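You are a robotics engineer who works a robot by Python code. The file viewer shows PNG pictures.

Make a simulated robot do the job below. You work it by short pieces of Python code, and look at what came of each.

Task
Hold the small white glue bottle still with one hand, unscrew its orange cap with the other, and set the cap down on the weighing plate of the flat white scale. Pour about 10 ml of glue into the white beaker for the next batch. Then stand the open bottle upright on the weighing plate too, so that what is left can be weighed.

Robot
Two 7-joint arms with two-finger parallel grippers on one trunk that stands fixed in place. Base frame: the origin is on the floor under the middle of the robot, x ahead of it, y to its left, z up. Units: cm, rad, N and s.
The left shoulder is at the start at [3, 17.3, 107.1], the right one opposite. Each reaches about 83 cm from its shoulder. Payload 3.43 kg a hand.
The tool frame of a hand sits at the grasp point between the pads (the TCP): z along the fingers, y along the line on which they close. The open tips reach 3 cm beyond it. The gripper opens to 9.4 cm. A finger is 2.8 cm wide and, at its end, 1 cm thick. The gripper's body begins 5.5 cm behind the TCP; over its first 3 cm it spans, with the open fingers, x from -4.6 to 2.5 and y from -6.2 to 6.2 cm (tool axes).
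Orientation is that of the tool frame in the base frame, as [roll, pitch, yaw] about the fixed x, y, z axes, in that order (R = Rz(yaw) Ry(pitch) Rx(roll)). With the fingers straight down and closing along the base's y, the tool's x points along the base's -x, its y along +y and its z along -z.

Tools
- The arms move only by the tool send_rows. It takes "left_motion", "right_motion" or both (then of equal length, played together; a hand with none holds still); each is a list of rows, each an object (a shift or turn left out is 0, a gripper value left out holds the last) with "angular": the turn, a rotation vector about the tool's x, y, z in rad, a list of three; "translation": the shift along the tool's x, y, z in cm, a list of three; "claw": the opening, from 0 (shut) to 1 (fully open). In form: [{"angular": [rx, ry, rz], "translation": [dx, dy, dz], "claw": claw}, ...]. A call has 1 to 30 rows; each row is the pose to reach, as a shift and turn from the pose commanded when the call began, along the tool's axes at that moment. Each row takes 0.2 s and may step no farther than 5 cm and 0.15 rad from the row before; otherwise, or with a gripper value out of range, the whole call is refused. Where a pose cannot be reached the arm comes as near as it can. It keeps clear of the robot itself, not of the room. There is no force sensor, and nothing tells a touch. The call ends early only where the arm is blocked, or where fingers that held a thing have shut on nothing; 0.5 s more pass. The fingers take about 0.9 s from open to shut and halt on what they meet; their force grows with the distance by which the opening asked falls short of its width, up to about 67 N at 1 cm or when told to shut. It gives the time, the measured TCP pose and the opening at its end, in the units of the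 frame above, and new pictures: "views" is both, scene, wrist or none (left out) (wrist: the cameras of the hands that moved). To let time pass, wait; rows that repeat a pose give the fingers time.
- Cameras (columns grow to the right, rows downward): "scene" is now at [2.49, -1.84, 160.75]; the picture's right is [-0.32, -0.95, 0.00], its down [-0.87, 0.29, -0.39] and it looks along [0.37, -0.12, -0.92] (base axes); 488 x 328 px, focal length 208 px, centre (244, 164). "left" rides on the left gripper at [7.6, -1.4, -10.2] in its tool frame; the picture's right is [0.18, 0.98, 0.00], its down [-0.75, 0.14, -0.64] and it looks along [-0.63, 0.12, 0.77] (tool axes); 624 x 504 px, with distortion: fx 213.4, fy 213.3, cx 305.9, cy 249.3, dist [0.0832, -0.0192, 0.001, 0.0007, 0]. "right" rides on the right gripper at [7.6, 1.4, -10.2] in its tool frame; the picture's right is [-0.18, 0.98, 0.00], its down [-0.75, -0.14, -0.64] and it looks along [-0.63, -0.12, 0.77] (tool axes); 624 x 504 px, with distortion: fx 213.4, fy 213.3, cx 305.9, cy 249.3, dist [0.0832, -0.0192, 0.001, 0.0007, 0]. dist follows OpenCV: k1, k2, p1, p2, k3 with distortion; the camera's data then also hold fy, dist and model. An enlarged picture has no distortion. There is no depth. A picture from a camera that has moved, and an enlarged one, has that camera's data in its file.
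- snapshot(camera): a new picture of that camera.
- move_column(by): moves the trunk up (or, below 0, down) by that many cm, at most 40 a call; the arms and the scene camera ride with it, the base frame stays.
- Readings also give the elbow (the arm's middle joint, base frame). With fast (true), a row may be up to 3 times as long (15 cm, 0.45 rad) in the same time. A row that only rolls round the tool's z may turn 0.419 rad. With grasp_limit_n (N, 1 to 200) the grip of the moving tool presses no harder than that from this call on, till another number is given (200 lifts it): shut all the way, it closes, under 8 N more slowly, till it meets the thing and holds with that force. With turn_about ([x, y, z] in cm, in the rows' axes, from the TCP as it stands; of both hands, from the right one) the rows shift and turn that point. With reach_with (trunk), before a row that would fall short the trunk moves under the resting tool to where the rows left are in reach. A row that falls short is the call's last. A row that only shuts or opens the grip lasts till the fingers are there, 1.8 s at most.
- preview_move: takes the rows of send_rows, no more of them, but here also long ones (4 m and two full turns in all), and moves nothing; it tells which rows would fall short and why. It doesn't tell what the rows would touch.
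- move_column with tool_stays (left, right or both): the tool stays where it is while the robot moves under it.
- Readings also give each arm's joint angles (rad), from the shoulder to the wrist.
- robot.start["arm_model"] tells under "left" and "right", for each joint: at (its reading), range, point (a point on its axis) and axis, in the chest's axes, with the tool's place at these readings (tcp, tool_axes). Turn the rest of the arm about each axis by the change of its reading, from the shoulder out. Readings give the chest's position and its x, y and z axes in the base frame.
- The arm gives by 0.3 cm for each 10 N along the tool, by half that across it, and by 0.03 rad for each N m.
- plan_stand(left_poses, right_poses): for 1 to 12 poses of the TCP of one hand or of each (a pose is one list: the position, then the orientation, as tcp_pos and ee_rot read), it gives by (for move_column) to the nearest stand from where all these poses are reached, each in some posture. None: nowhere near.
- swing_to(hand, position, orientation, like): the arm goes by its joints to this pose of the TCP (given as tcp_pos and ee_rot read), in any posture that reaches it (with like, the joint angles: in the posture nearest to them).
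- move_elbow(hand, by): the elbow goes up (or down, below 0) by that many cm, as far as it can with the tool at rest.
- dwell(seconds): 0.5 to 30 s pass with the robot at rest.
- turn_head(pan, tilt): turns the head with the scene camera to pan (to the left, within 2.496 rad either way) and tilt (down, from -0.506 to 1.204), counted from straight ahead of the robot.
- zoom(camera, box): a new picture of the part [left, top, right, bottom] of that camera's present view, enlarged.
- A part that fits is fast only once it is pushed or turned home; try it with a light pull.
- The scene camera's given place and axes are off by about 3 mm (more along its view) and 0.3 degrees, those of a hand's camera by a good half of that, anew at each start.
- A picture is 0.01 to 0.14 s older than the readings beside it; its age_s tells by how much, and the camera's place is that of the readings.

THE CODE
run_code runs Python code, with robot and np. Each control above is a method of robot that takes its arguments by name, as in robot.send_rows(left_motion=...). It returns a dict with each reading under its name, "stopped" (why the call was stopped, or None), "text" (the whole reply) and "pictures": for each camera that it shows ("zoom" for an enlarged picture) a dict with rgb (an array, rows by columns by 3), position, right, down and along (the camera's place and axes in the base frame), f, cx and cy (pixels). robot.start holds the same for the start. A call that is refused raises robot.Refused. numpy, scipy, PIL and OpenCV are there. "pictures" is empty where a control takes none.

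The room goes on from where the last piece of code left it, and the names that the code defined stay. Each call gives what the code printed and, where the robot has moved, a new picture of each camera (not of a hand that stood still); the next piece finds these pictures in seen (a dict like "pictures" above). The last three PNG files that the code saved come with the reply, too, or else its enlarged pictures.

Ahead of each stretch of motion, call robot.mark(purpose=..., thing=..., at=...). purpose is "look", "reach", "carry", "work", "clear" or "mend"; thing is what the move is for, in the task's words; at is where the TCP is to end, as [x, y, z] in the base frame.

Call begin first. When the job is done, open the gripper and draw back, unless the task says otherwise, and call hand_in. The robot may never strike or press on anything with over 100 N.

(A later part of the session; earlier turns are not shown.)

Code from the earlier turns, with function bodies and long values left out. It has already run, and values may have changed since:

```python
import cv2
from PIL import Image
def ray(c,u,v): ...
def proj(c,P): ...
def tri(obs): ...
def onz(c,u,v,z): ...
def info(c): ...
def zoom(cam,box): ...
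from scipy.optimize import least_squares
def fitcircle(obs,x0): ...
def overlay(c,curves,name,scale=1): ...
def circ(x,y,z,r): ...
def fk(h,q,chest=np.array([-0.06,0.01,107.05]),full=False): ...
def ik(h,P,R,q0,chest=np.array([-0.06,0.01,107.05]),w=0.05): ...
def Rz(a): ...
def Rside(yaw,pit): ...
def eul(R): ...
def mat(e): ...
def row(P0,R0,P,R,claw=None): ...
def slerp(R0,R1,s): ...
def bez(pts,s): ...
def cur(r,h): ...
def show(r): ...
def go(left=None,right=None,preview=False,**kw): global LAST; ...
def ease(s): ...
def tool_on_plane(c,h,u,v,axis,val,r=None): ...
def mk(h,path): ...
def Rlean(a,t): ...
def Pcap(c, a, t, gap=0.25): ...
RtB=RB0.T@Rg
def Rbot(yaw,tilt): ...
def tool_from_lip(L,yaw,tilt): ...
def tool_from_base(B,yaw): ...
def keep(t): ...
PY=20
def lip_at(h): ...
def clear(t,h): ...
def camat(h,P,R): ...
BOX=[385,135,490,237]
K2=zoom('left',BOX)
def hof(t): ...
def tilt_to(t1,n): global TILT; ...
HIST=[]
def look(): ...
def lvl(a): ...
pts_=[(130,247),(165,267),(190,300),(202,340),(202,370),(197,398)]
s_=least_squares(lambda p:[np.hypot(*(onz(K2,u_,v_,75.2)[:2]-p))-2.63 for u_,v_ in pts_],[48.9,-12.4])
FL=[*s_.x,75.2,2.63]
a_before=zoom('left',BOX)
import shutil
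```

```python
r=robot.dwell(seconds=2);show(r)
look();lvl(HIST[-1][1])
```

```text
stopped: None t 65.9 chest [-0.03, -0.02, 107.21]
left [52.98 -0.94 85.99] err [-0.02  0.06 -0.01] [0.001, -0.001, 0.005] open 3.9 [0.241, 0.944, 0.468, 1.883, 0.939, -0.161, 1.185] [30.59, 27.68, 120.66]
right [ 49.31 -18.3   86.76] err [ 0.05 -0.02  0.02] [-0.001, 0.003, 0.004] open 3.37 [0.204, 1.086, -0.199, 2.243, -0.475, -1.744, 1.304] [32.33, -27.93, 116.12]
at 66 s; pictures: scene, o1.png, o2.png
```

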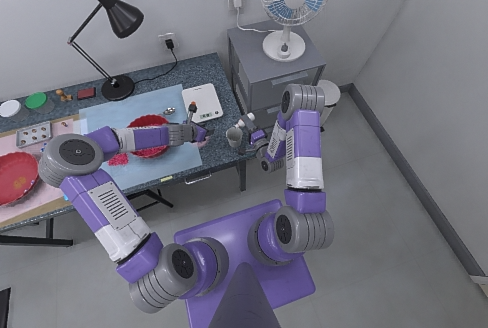

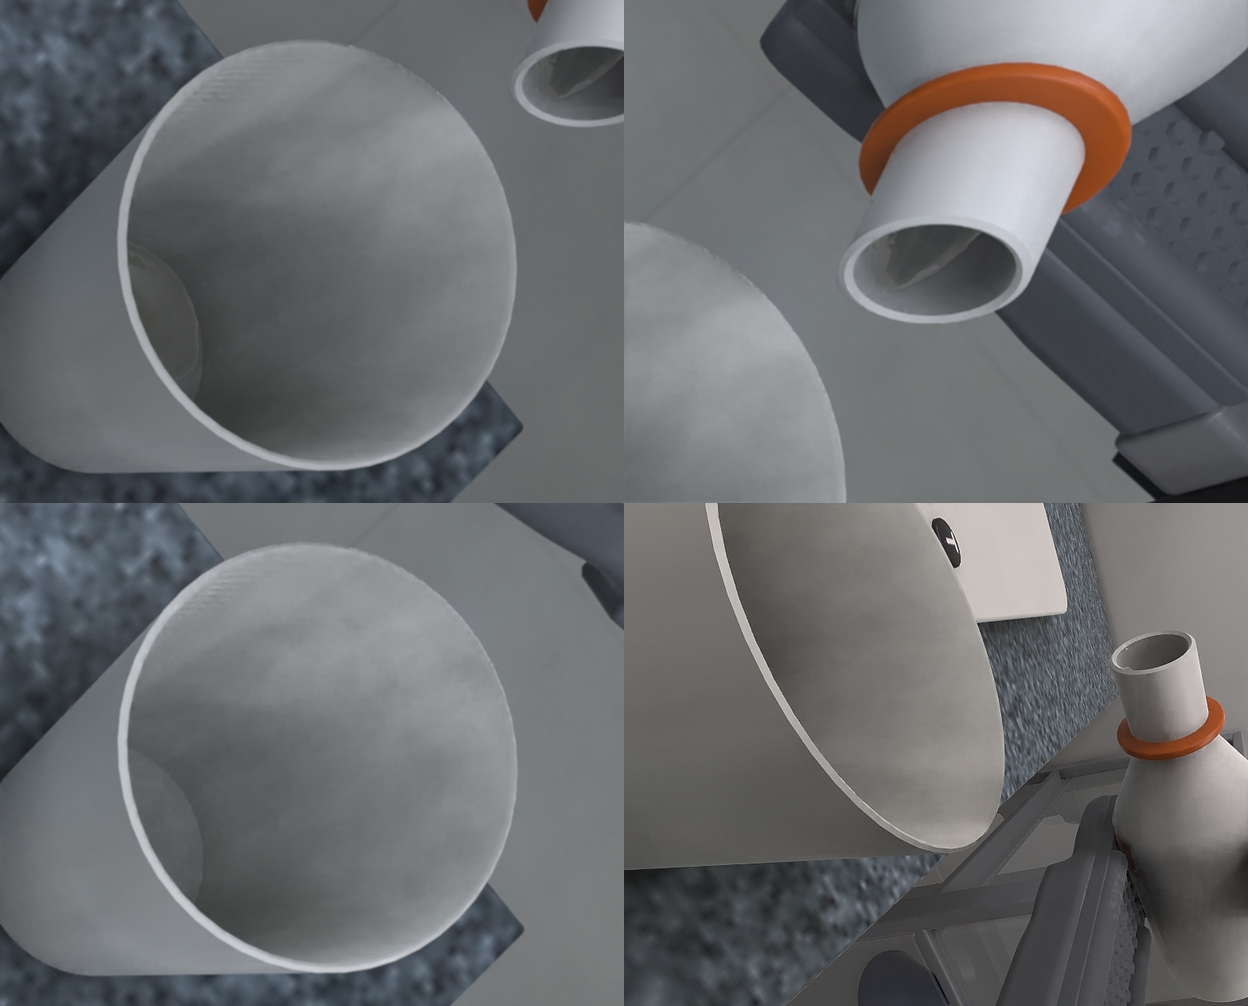

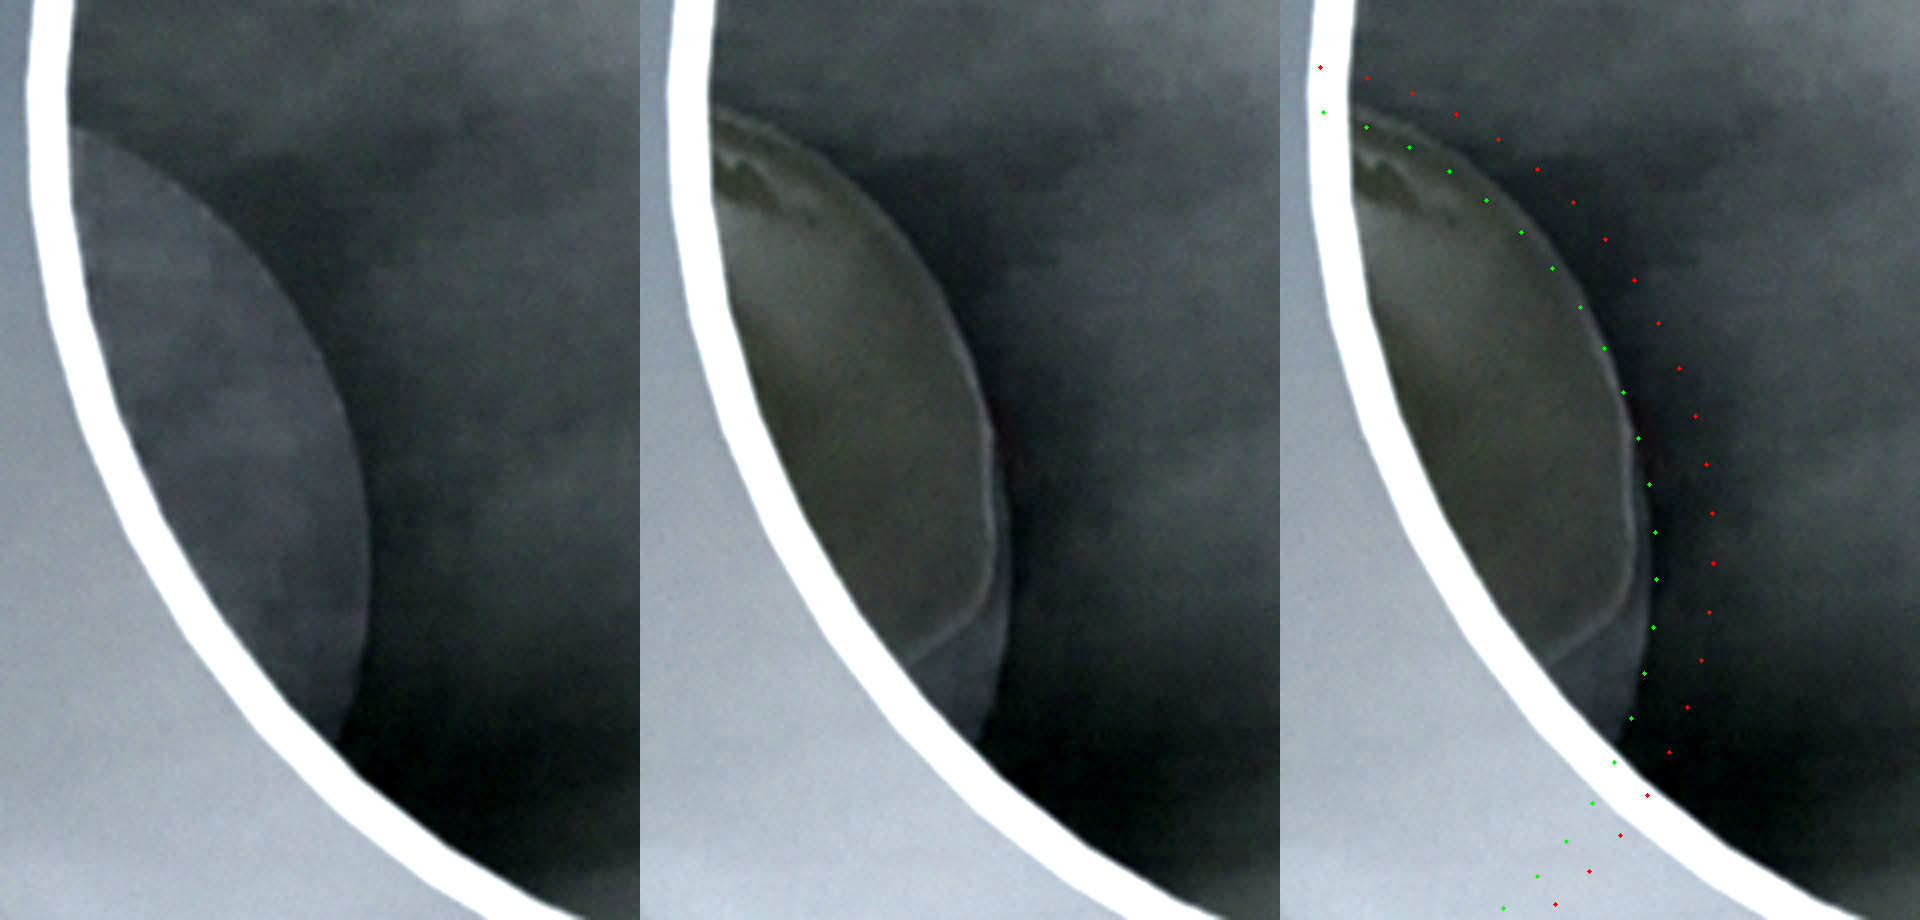

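```python
tilt_to(90.8,1)
seq=[]
for k in range(6):
    z_=robot.zoom(camera='left',box=BOX);seq.append(z_['pictures']['zoom'])
Image.fromarray(np.vstack([np.hstack([s_['rgb'] for s_ in seq[:3]]),np.hstack([s_['rgb'] for s_ in seq[3:]])])).save('o1.png')
lvl(seq[-1])
```

```text
stopped: None t 66.5 chest [-0.03, -0.02, 107.21]
left [52.98 -0.94 85.99] err [-0.02  0.06 -0.01] [0.001, -0.001, 0.005] open 3.9 [0.241, 0.944, 0.468, 1.883, 0.939, -0.161, 1.185] [30.59, 27.68, 120.66]
right [ 49.51 -18.26  86.66] err [ 0.25  0.01 -0.06] [-0.004, 0.002, 0.005] open 3.37 [0.201, 1.091, -0.201, 2.239, -0.473, -1.751, 1.288] [32.19, -27.35, 115.87]
measured tilt 90.96
at 67 s; pictures: scene, o1.png, o2.png
```

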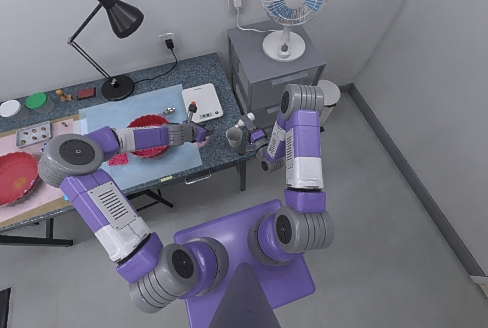

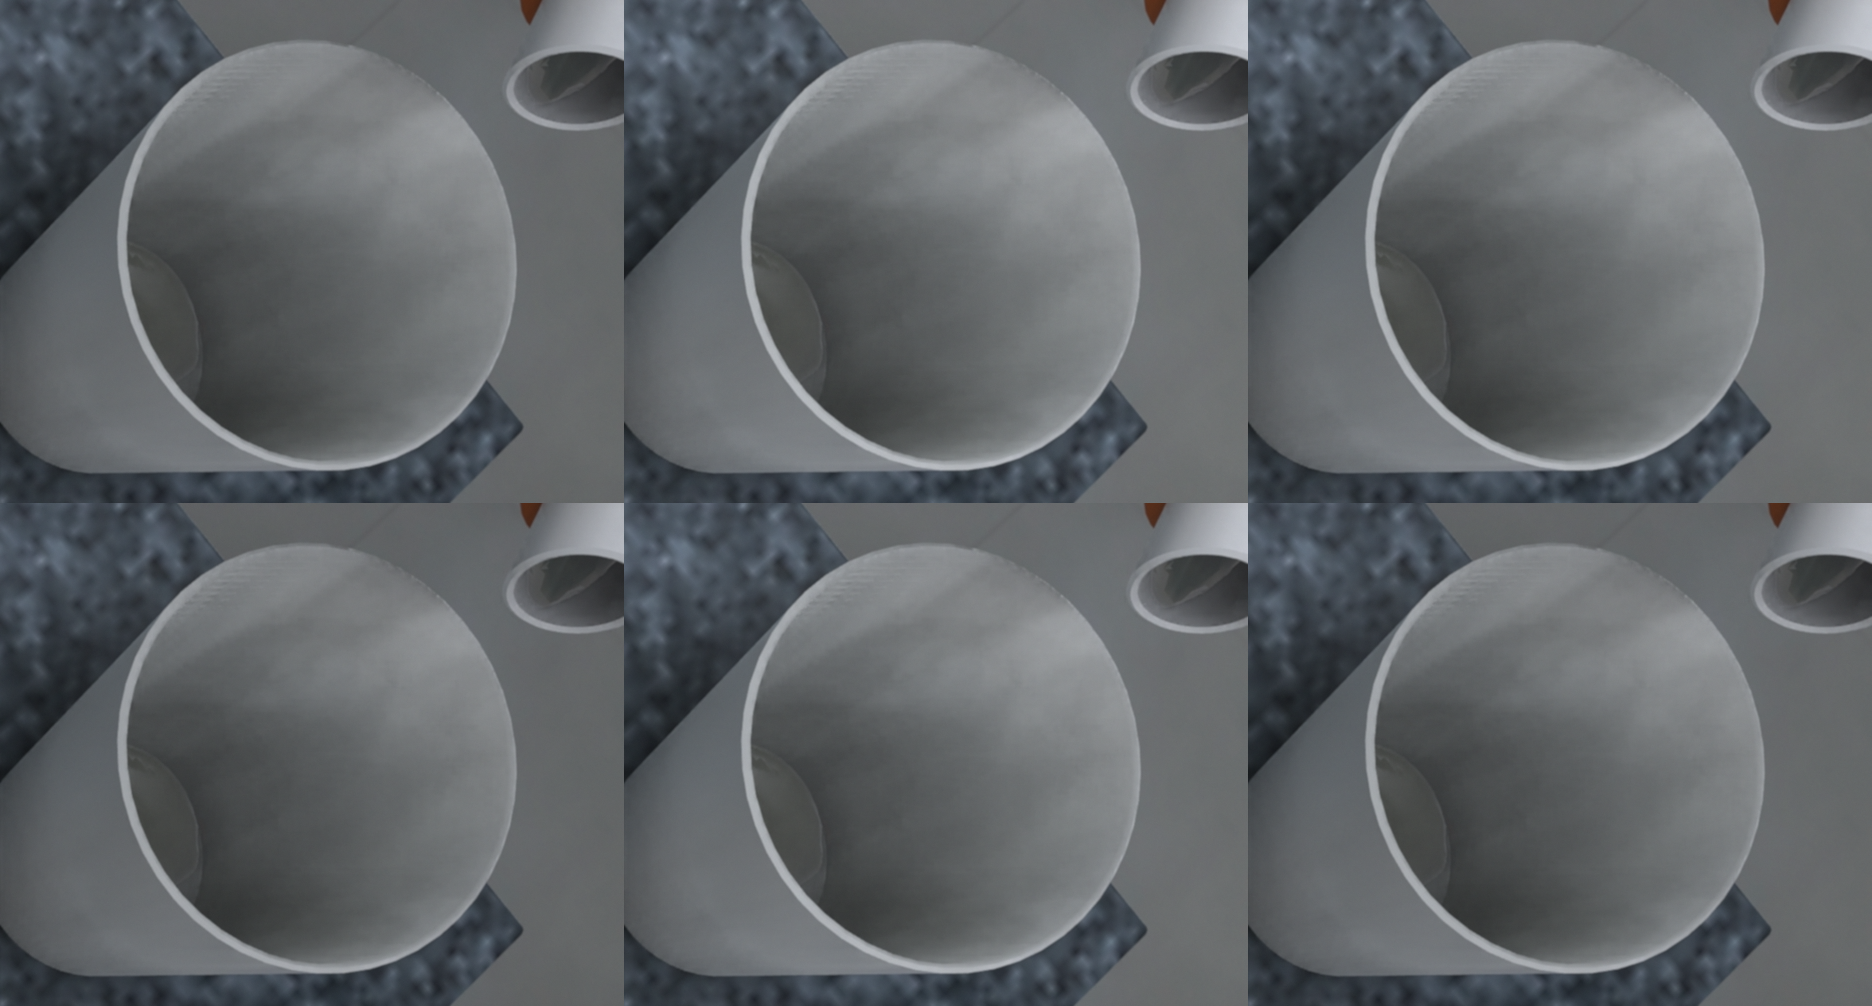

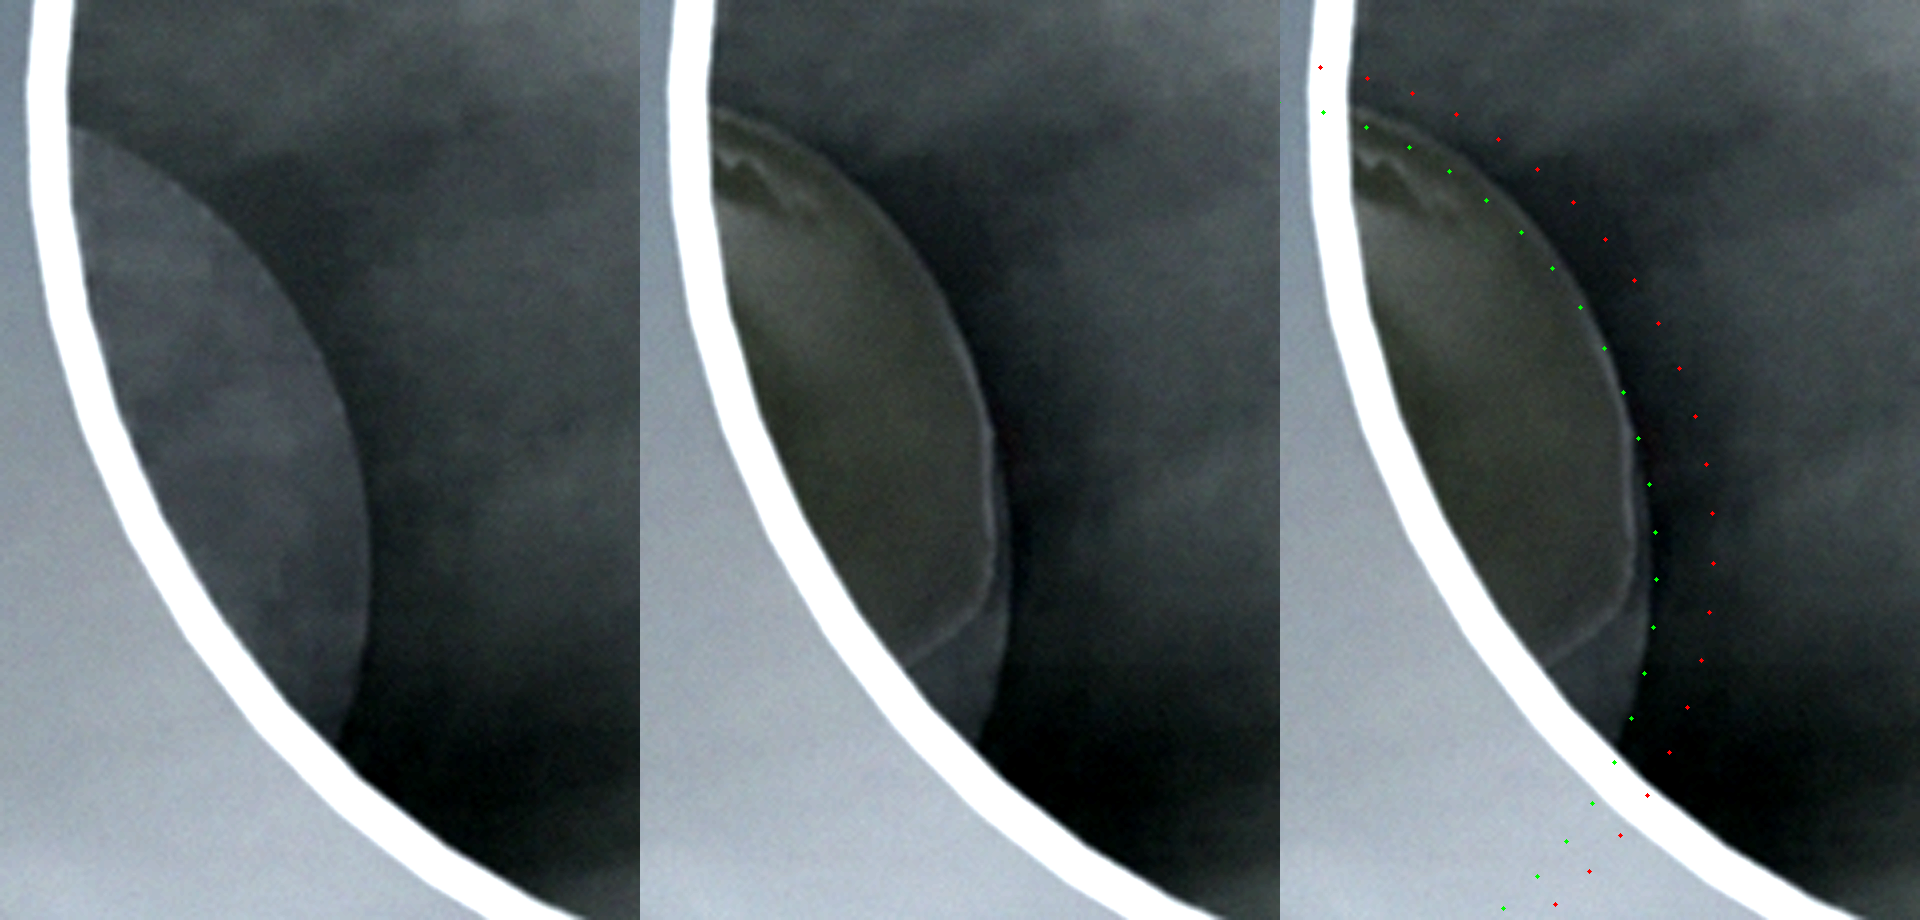

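```python
r=go(right=[tool_from_lip(lip_at(hof(t_)),PY,t_) for t_ in (93.5,94,91.5,90.3)]);TILT=90.3
Pn,Rn=cur(r,'right');print('measured tilt',np.degrees(np.arccos((Rn@RtB.T)[2,2])).round(2))
seq=[]
for k in range(6):
    z_=robot.zoom(camera='left',box=BOX);seq.append(z_['pictures']['zoom'])
Image.fromarray(np.vstack([np.hstack([s_['rgb'] for s_ in seq[:3]]),np.hstack([s_['rgb'] for s_ in seq[3:]])])).save('o1.png')
lvl(seq[-1])
```

```text
stopped: None t 67.6 chest [-0.04, -0.02, 107.21]
left [52.97 -0.94 86.  ] err [-0.03  0.06  0.  ] [0.001, -0.001, 0.004] open 3.9 [0.241, 0.944, 0.468, 1.883, 0.939, -0.161, 1.185] [30.59, 27.68, 120.66]
right [ 49.21 -18.35  86.72] err [-0.05 -0.08 -0.01] [0.001, -0.002, 0.002] open 3.37 [0.208, 1.091, -0.195, 2.243, -0.478, -1.756, 1.293] [32.55, -27.83, 115.95]
measured tilt 90.25
at 70 s; pictures: scene, o1.png, o2.png
```

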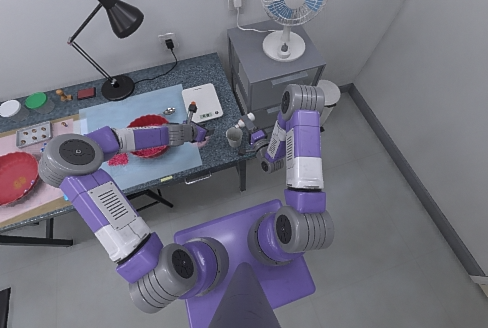

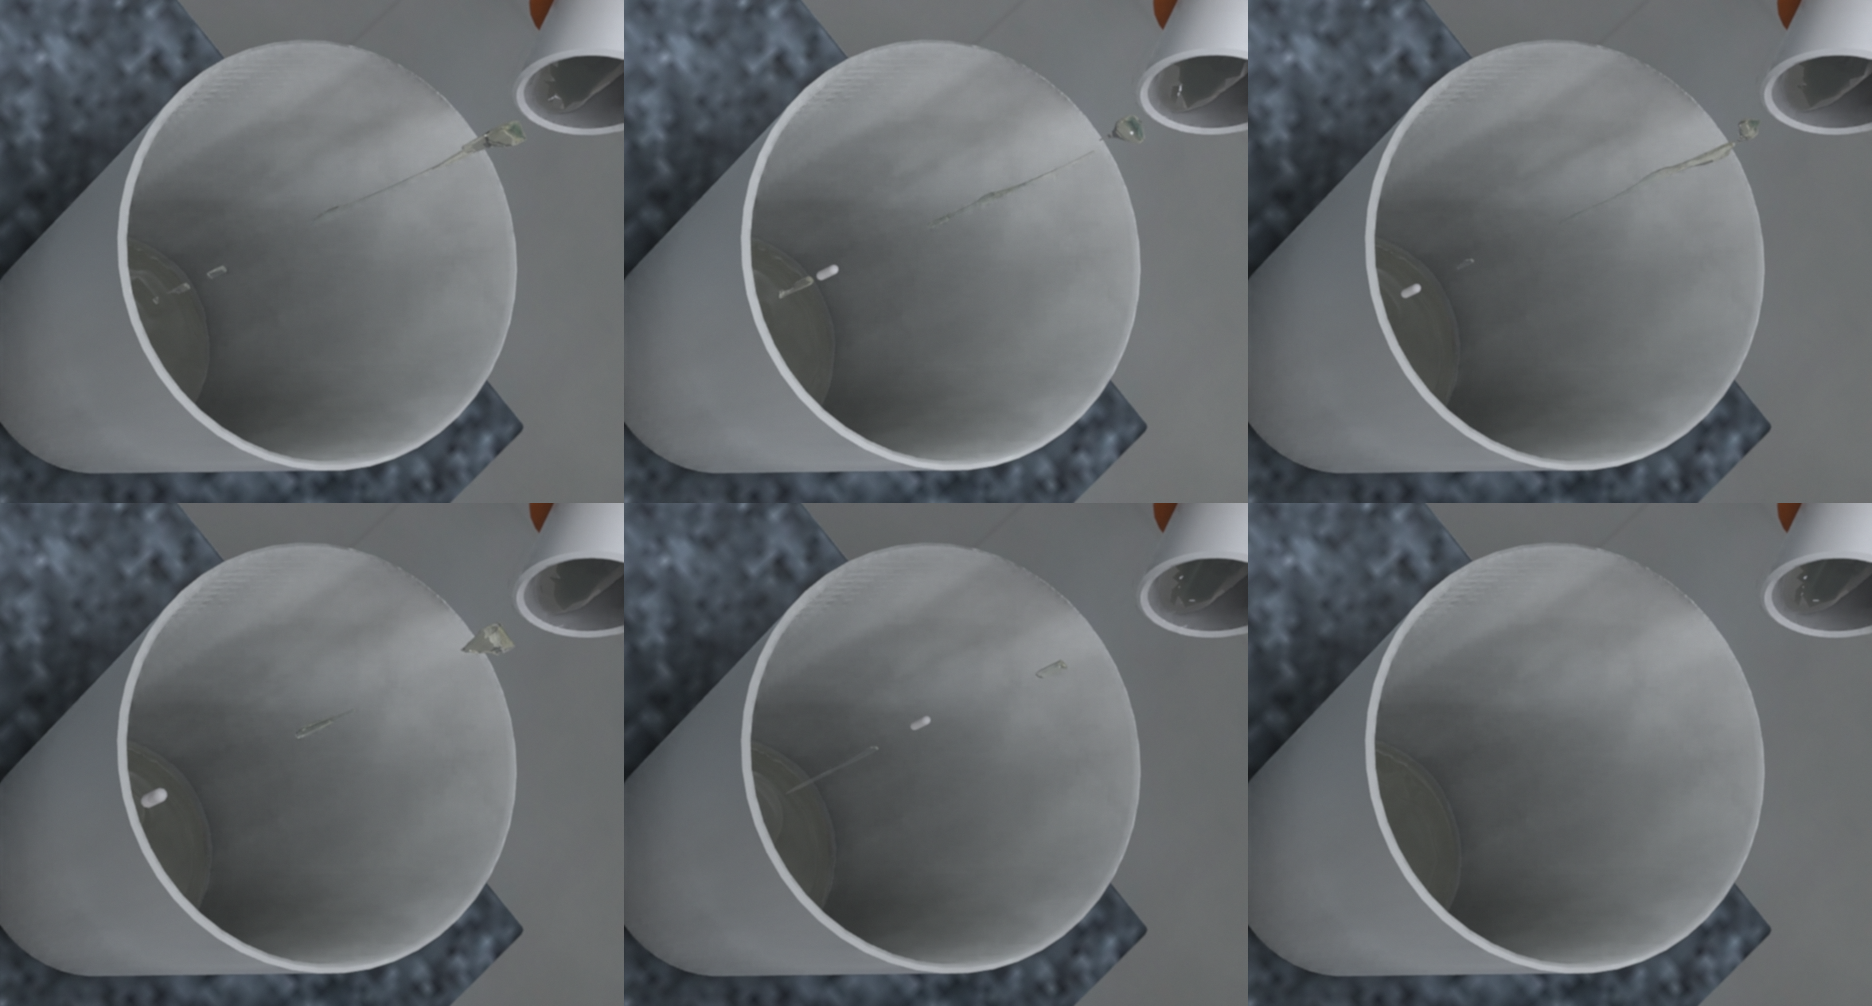

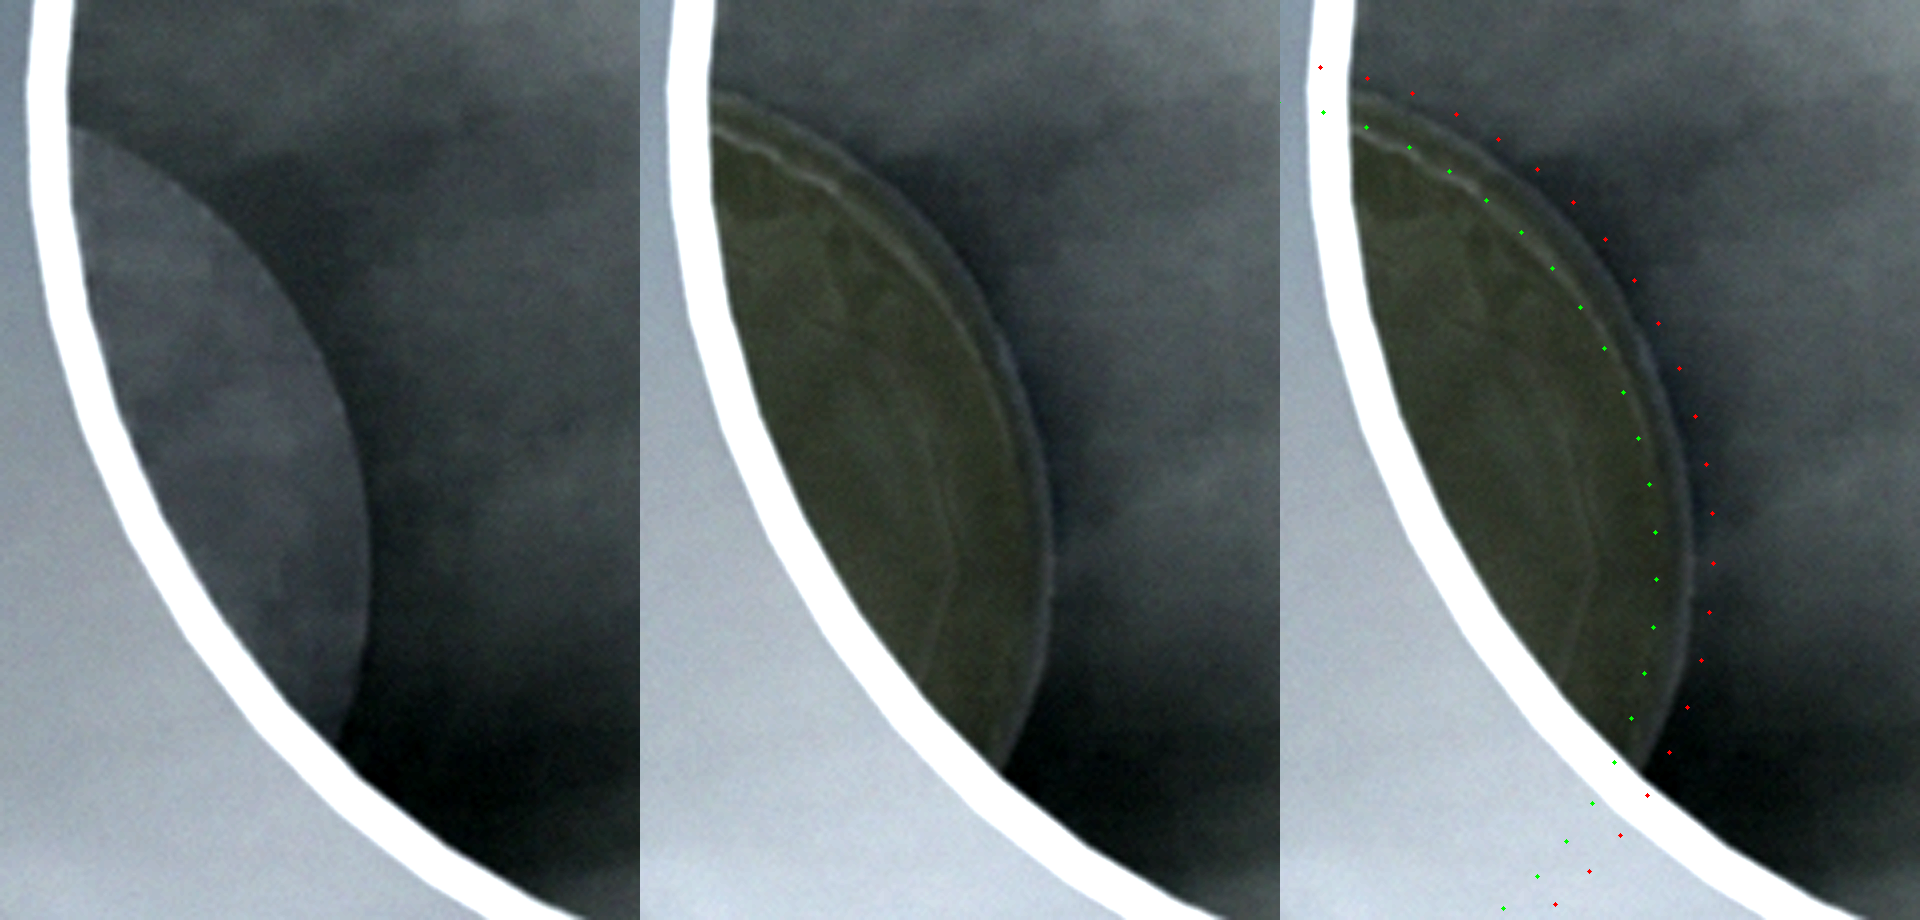

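```python
seq=[zoom('left',BOX) for k in range(4)]
from scipy.ndimage import map_coordinates, gaussian_filter
def prof(a):
    im=a['rgb'].astype(float);dzs=np.arange(-0.3,0.8,0.02);out=[]
    d0=np.array(FL[:2])-K2['position'][:2];ang=np.arctan2(d0[1],d0[0])+np.radians(np.linspace(-38,38,80))
    for dz in dzs:
        r_=FL[3]+0.115*dz;q=proj(K2,np.stack([FL[0]+r_*np.cos(ang),FL[1]+r_*np.sin(ang),FL[2]+dz+0*ang],1))
        out.append([map_coordinates(im[...,k],[q[:,1],q[:,0]],order=1).mean() for k in range(3)])
    return dzs,np.array(out)
dzs,p0=prof(HIST[3][1]);_,p1=prof(seq[-1])
for d,a_,b_ in zip(dzs,p0,p1): print(round(d,2),a_.mean().round(1),b_.mean().round(1),(b_[1]-b_[2]).round(1))
lvl(seq[-1])
SC=zoom('scene',[215,118,255,152])
Image.fromarray(cv2.resize(SC['rgb'],None,fx=2,fy=2,interpolation=cv2.INTER_CUBIC)).save('o3.png')
```

```text
-0.3 76.0 66.1 3.7
-0.28 76.0 66.2 3.7
-0.26 75.9 66.1 3.7
-0.24 75.7 66.0 3.7
-0.22 75.6 65.8 3.7
-0.2 75.6 65.6 3.7
-0.18 75.6 65.5 3.8
-0.16 75.5 65.4 3.9
-0.14 75.5 65.3 3.9
-0.12 75.7 65.4 4.0
-0.1 75.7 65.5 4.0
-0.08 74.8 65.8 3.9
-0.06 72.4 66.2 3.8
-0.04 69.5 66.7 3.6
-0.02 66.9 67.3 3.4
0.0 65.5 67.9 3.2
0.02 65.1 68.3 3.0
0.04 65.2 68.2 2.8
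0.06 65.4 67.5 2.7
0.08 65.7 66.3 2.5
0.1 65.8 65.3 2.3
0.12 66.1 64.8 2.0
0.14 66.2 64.7 1.7
0.16 66.3 65.0 1.4
0.18 66.3 65.5 1.0
0.2 66.5 66.5 0.6
0.22 66.6 67.6 0.3
0.24 66.7 68.5 -0.1
0.26 66.8 68.7 -0.4
0.28 66.8 68.0 -0.7
0.3 67.0 66.2 -0.8
0.32 67.1 64.1 -0.7
0.34 67.4 62.7 -0.7
0.36 67.6 62.4 -0.7
0.38 67.8 62.5 -0.7
0.4 68.0 62.9 -0.6
0.42 68.2 63.4 -0.6
0.44 68.3 63.8 -0.6
0.46 68.5 64.0 -0.6
0.48 68.7 64.4 -0.6
0.5 68.9 64.7 -0.6
0.52 69.1 64.9 -0.6
0.54 69.2 65.2 -0.7
0.56 69.4 65.4 -0.7
0.58 69.6 65.7 -0.7
0.6 69.9 66.0 -0.7
0.62 70.1 66.3 -0.6
0.64 70.2 66.7 -0.6
0.66 70.3 67.0 -0.5
0.68 70.5 67.3 -0.5
0.7 70.8 67.6 -0.6
0.72 70.9 67.9 -0.6
0.74 71.2 68.2 -0.5
0.76 71.4 68.5 -0.5
0.78 71.6 68.7 -0.4
at 70 s; pictures: o2.png, o3.png
```

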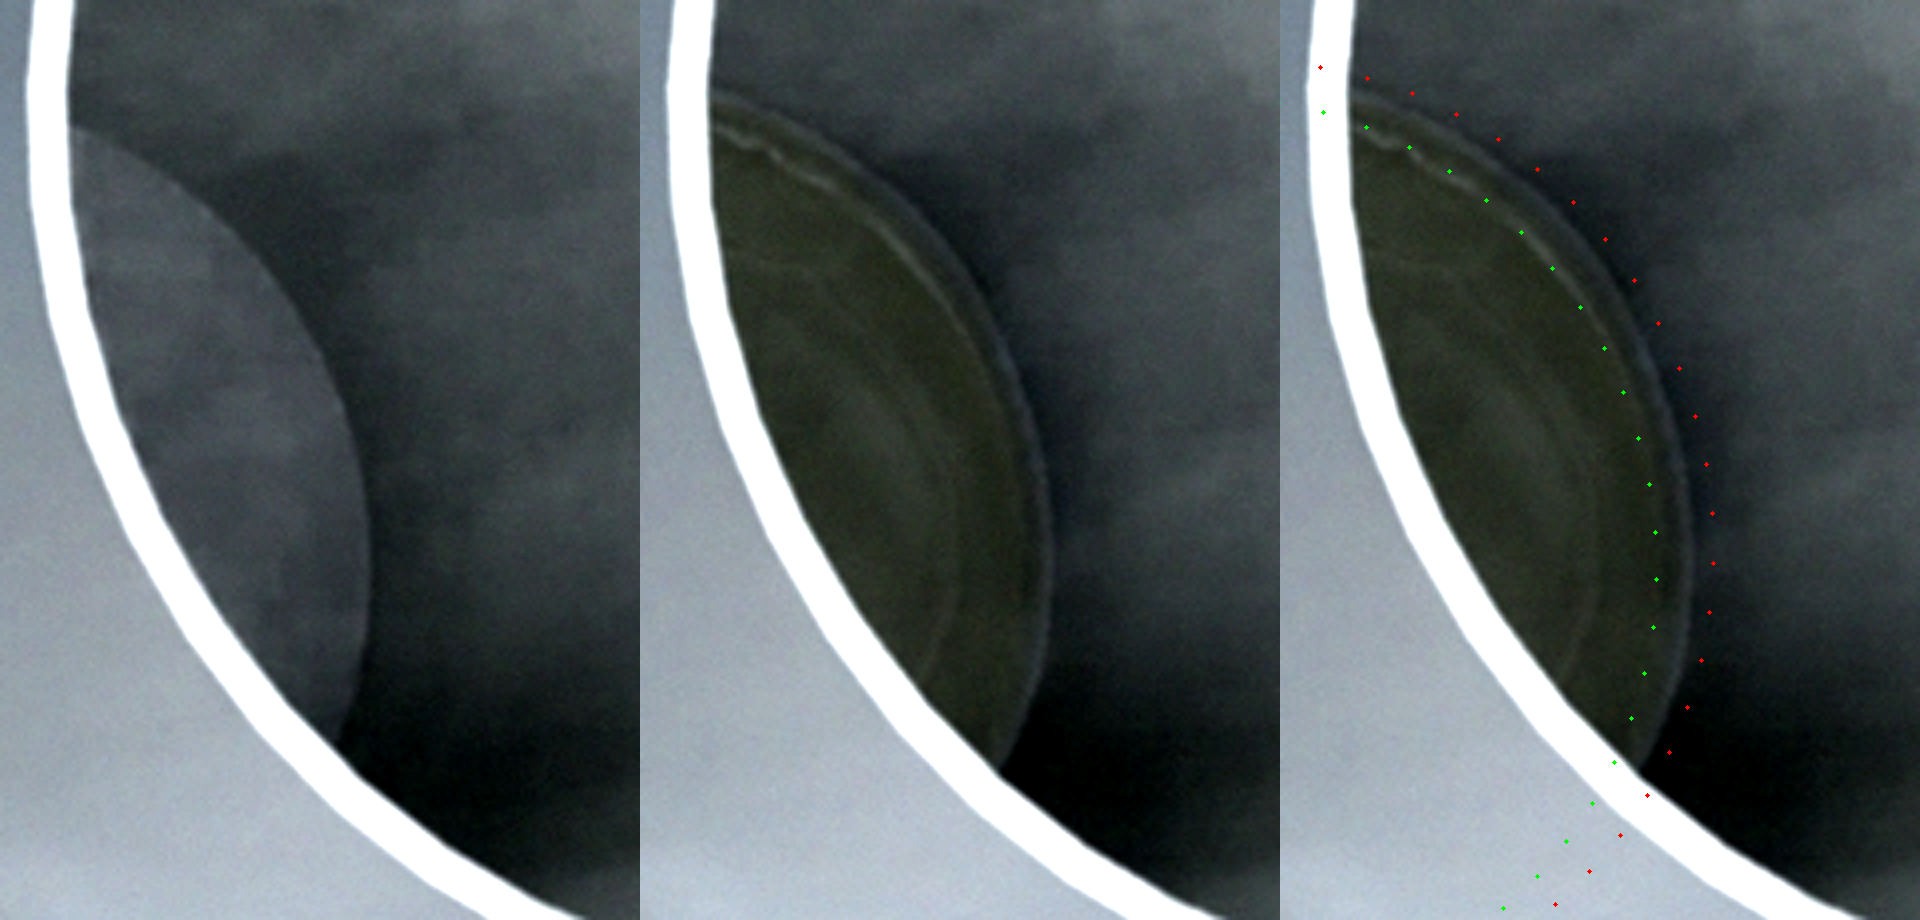

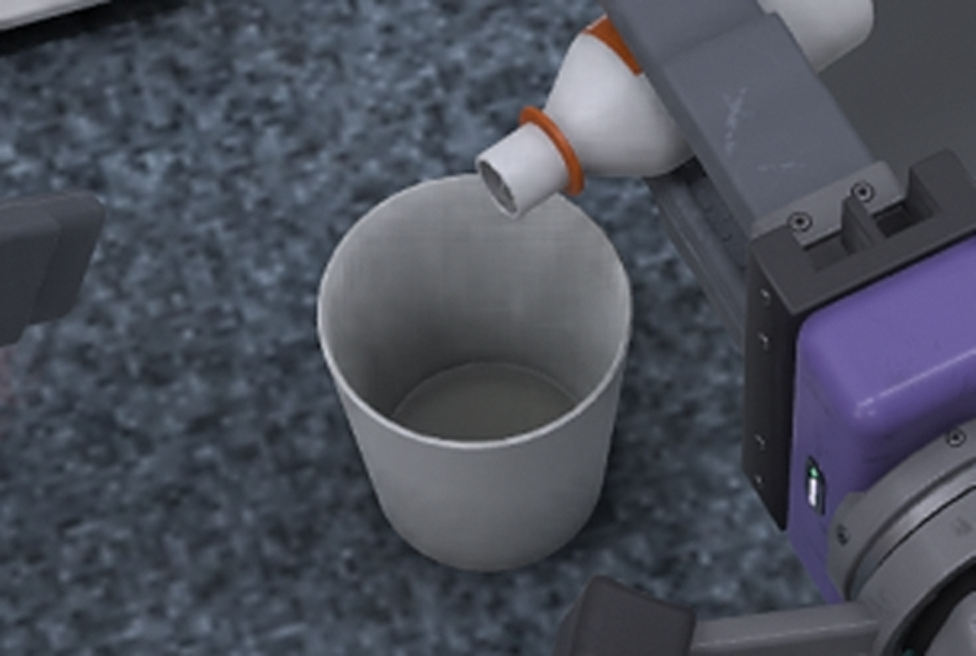

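```python
r=go(right=[tool_from_lip(lip_at(hof(t_)),PY,t_) for t_ in (86,83.5,85,88,90.3,91.2)]);TILT=91.2
Pn,Rn=cur(r,'right');print('measured tilt',np.degrees(np.arccos((Rn@RtB.T)[2,2])).round(2))
seq=[zoom('left',BOX) for k in range(8)]
Image.fromarray(np.vstack([np.hstack([s_['rgb'] for s_ in seq[:3]]),np.hstack([s_['rgb'] for s_ in seq[3::2]])])).save('o1.png')
lvl(seq[-1]);_,p2=prof(seq[-1]);print([(round(d,2),round(v,1)) for d,v in zip(dzs.tolist(),p2.mean(1).tolist()) if 0.2<d<0.62])
```

```text
stopped: None t 71.8 chest [-0.02, -0.03, 107.21]
left [52.98 -0.94 85.99] err [-0.02  0.06 -0.01] [0.001, 0.0, 0.005] open 3.9 [0.241, 0.944, 0.468, 1.883, 0.939, -0.161, 1.185] [30.59, 27.68, 120.66]
right [ 49.27 -18.17  86.76] err [0.01 0.09 0.04] [0.004, -0.001, 0.003] open 3.37 [0.211, 1.093, -0.192, 2.239, -0.478, -1.756, 1.276] [32.46, -27.59, 115.95]
measured tilt 91.02
[(0.2, 70.6), (0.22, 71.5), (0.24, 72.4), (0.26, 73.2), (0.28, 73.4), (0.3, 72.7), (0.32, 71.3), (0.34, 69.7), (0.36, 68.6), (0.38, 68.0), (0.4, 67.6), (0.42, 67.6), (0.44, 67.8), (0.46, 68.2), (0.48, 68.6), (0.5, 69.1), (0.52, 69.5), (0.54, 69.9), (0.56, 70.1), (0.58, 70.4), (0.6, 70.7)]
at 75 s; pictures: scene, o1.png, o2.png
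```

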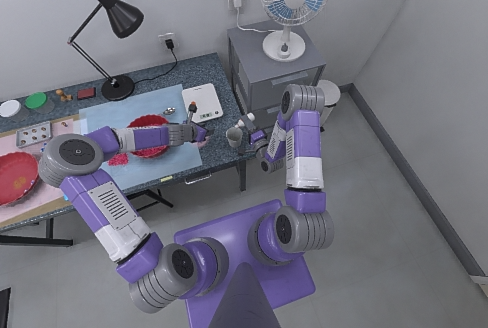

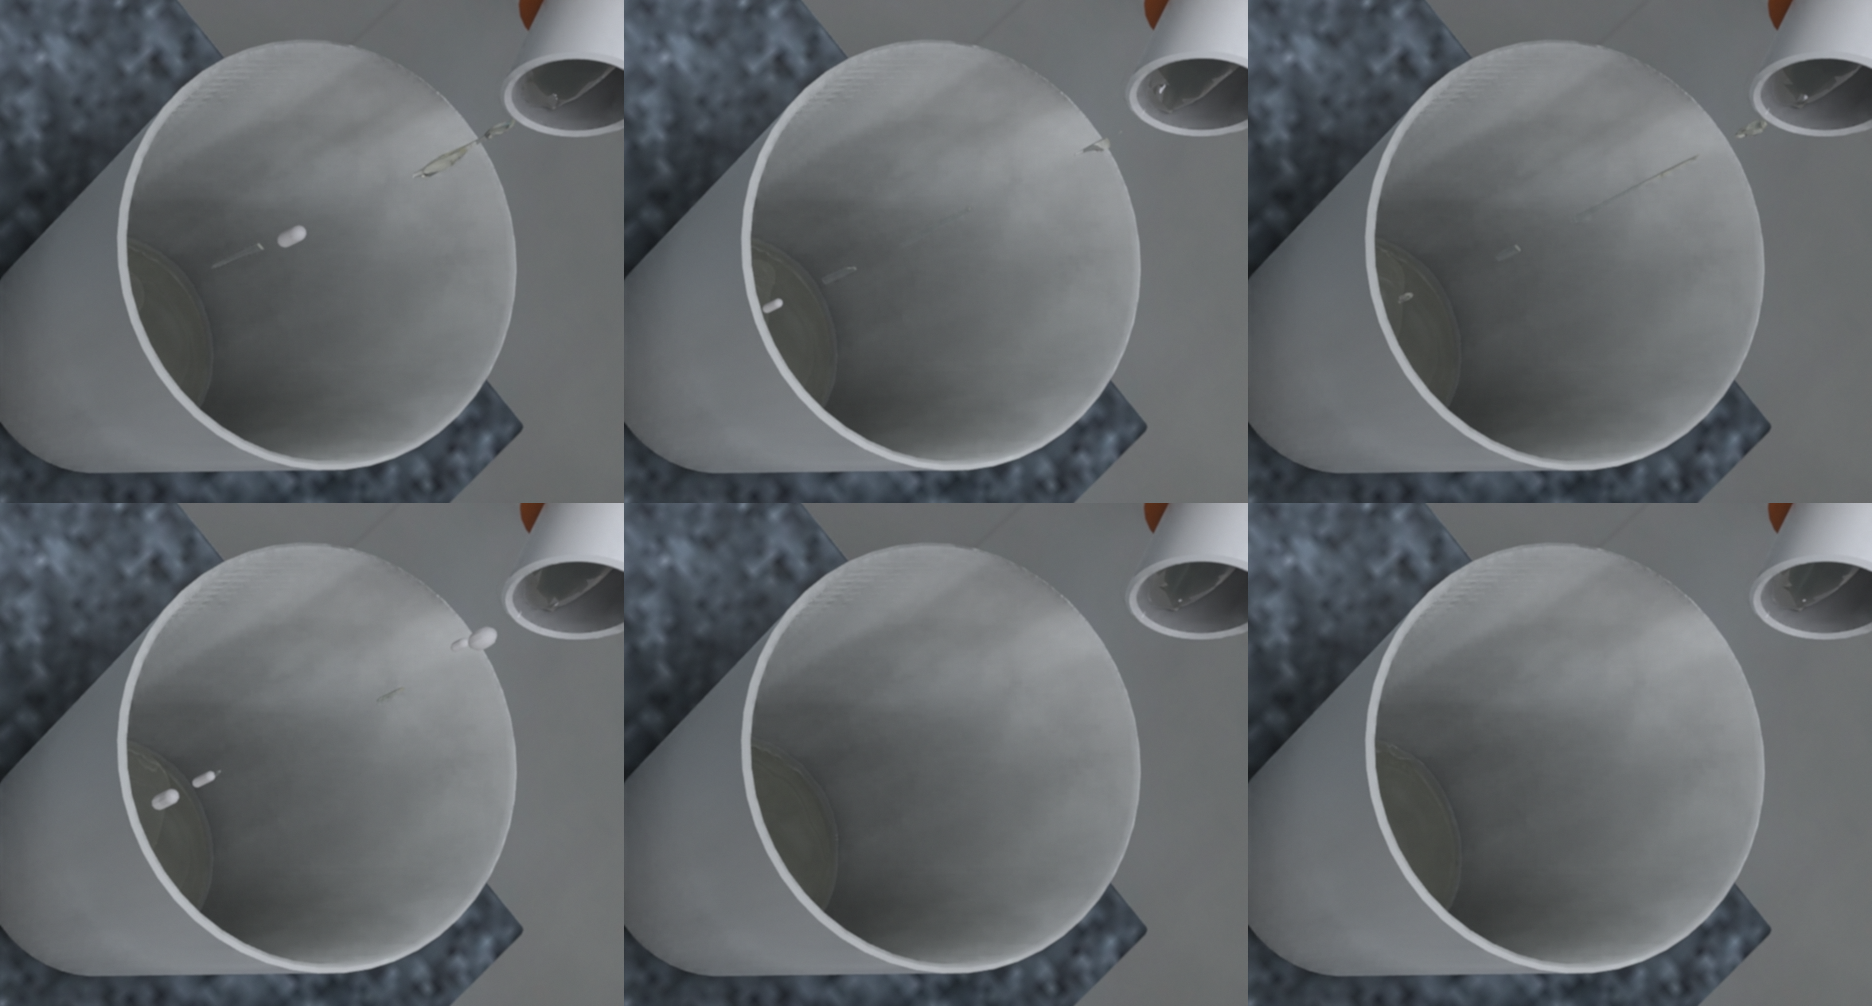

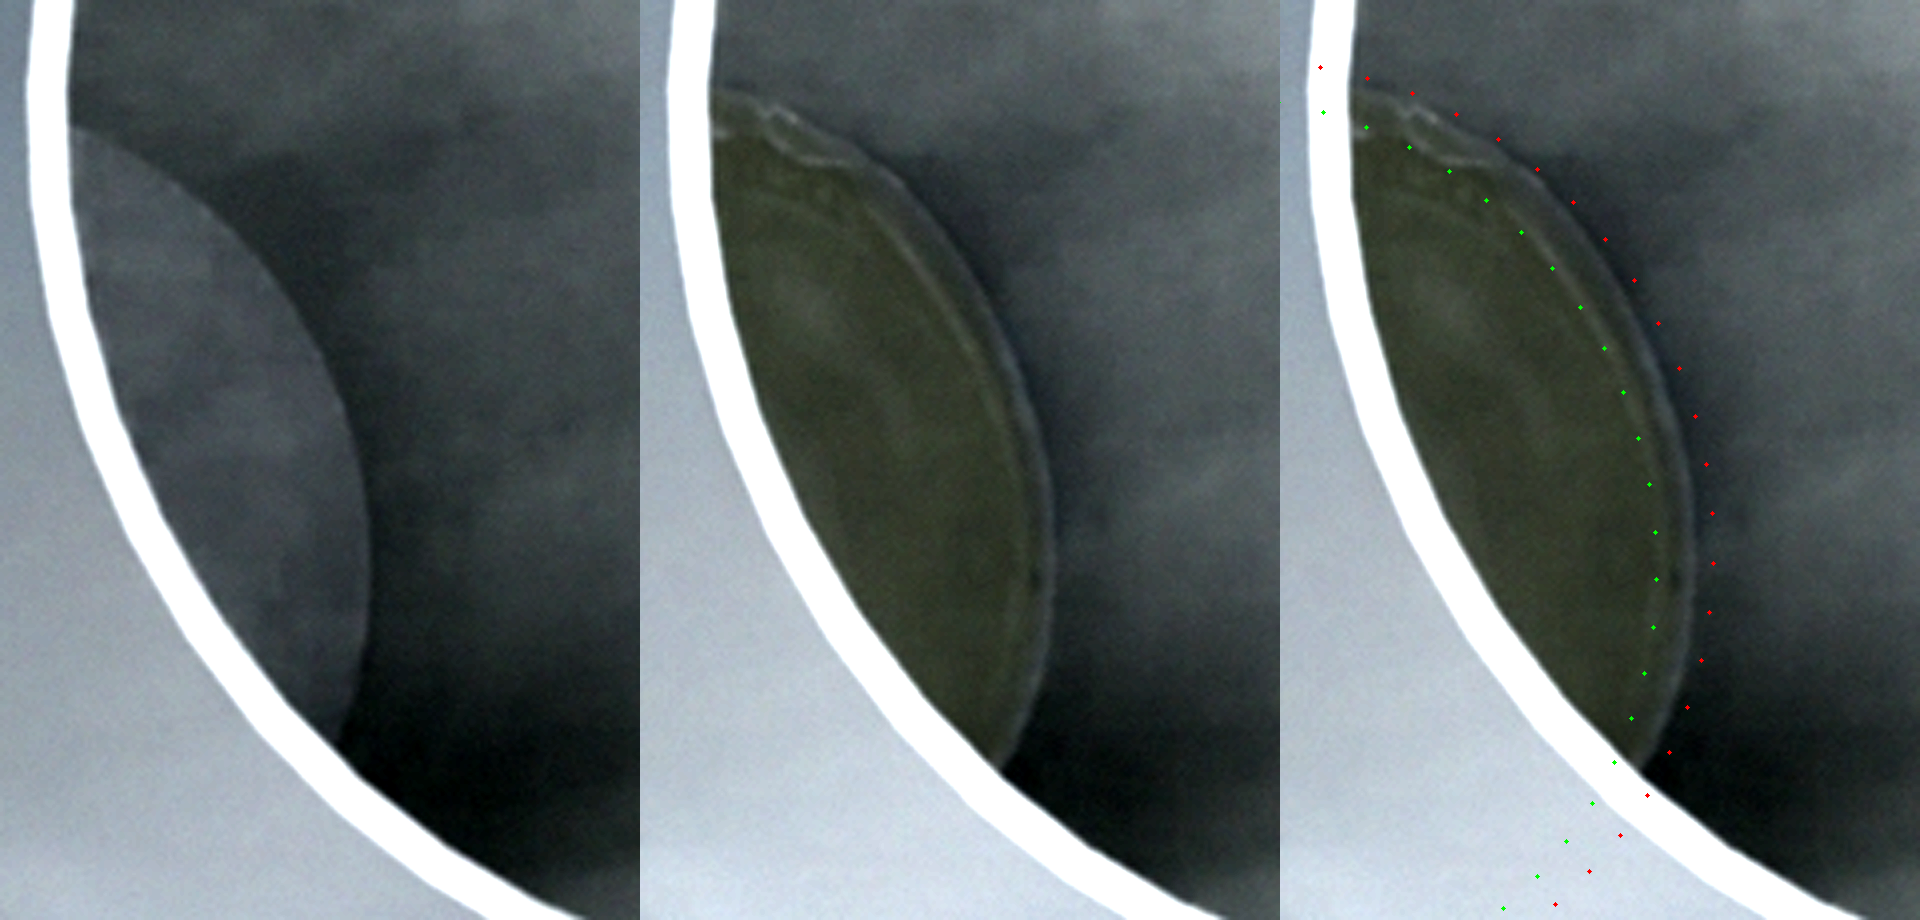

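```python
SEQ3=seq
r=go(right=[tool_from_lip(lip_at(hof(t_)),PY,t_) for t_ in (87,84.5,86,89,91.3,92.2)]);TILT=92.2
Pn,Rn=cur(r,'right');print('measured tilt',np.degrees(np.arccos((Rn@RtB.T)[2,2])).round(2))
seq=[zoom('left',BOX) for k in range(9)]
Image.fromarray(np.vstack([np.hstack([s_['rgb'] for s_ in seq[:3]]),np.hstack([s_['rgb'] for s_ in seq[3::2]])])).save('o1.png')
lvl(seq[-1]);_,p3=prof(seq[-1]);print([(round(d,2),round(v,1)) for d,v in zip(dzs.tolist(),p3.mean(1).tolist()) if 0.2<d<0.62])
```

```text
stopped: None t 76.4 chest [-0.03, -0.07, 106.96]
left [52.98 -0.94 85.99] err [-0.02  0.06 -0.01] [-0.002, -0.003, 0.002] open 3.9 [0.236, 0.937, 0.463, 1.885, 0.944, -0.155, 1.185] [30.47, 27.47, 120.93]
right [ 49.43 -18.33  86.73] err [ 0.18 -0.08  0.03] [0.003, -0.001, 0.001] open 3.37 [0.195, 1.093, -0.208, 2.239, -0.471, -1.763, 1.274] [32.5, -27.42, 115.75]
measured tilt 92.05
[(0.2, 57.3), (0.22, 57.6), (0.24, 58.0), (0.26, 58.6), (0.28, 59.5), (0.3, 60.6), (0.32, 61.8), (0.34, 62.8), (0.36, 63.3), (0.38, 63.5), (0.4, 63.6), (0.42, 63.7), (0.44, 64.0), (0.46, 64.3), (0.48, 64.5), (0.5, 64.1), (0.52, 62.9), (0.54, 61.3), (0.56, 60.0), (0.58, 59.5), (0.6, 59.8)]
at 80 s; pictures: scene, o1.png, o2.png
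```

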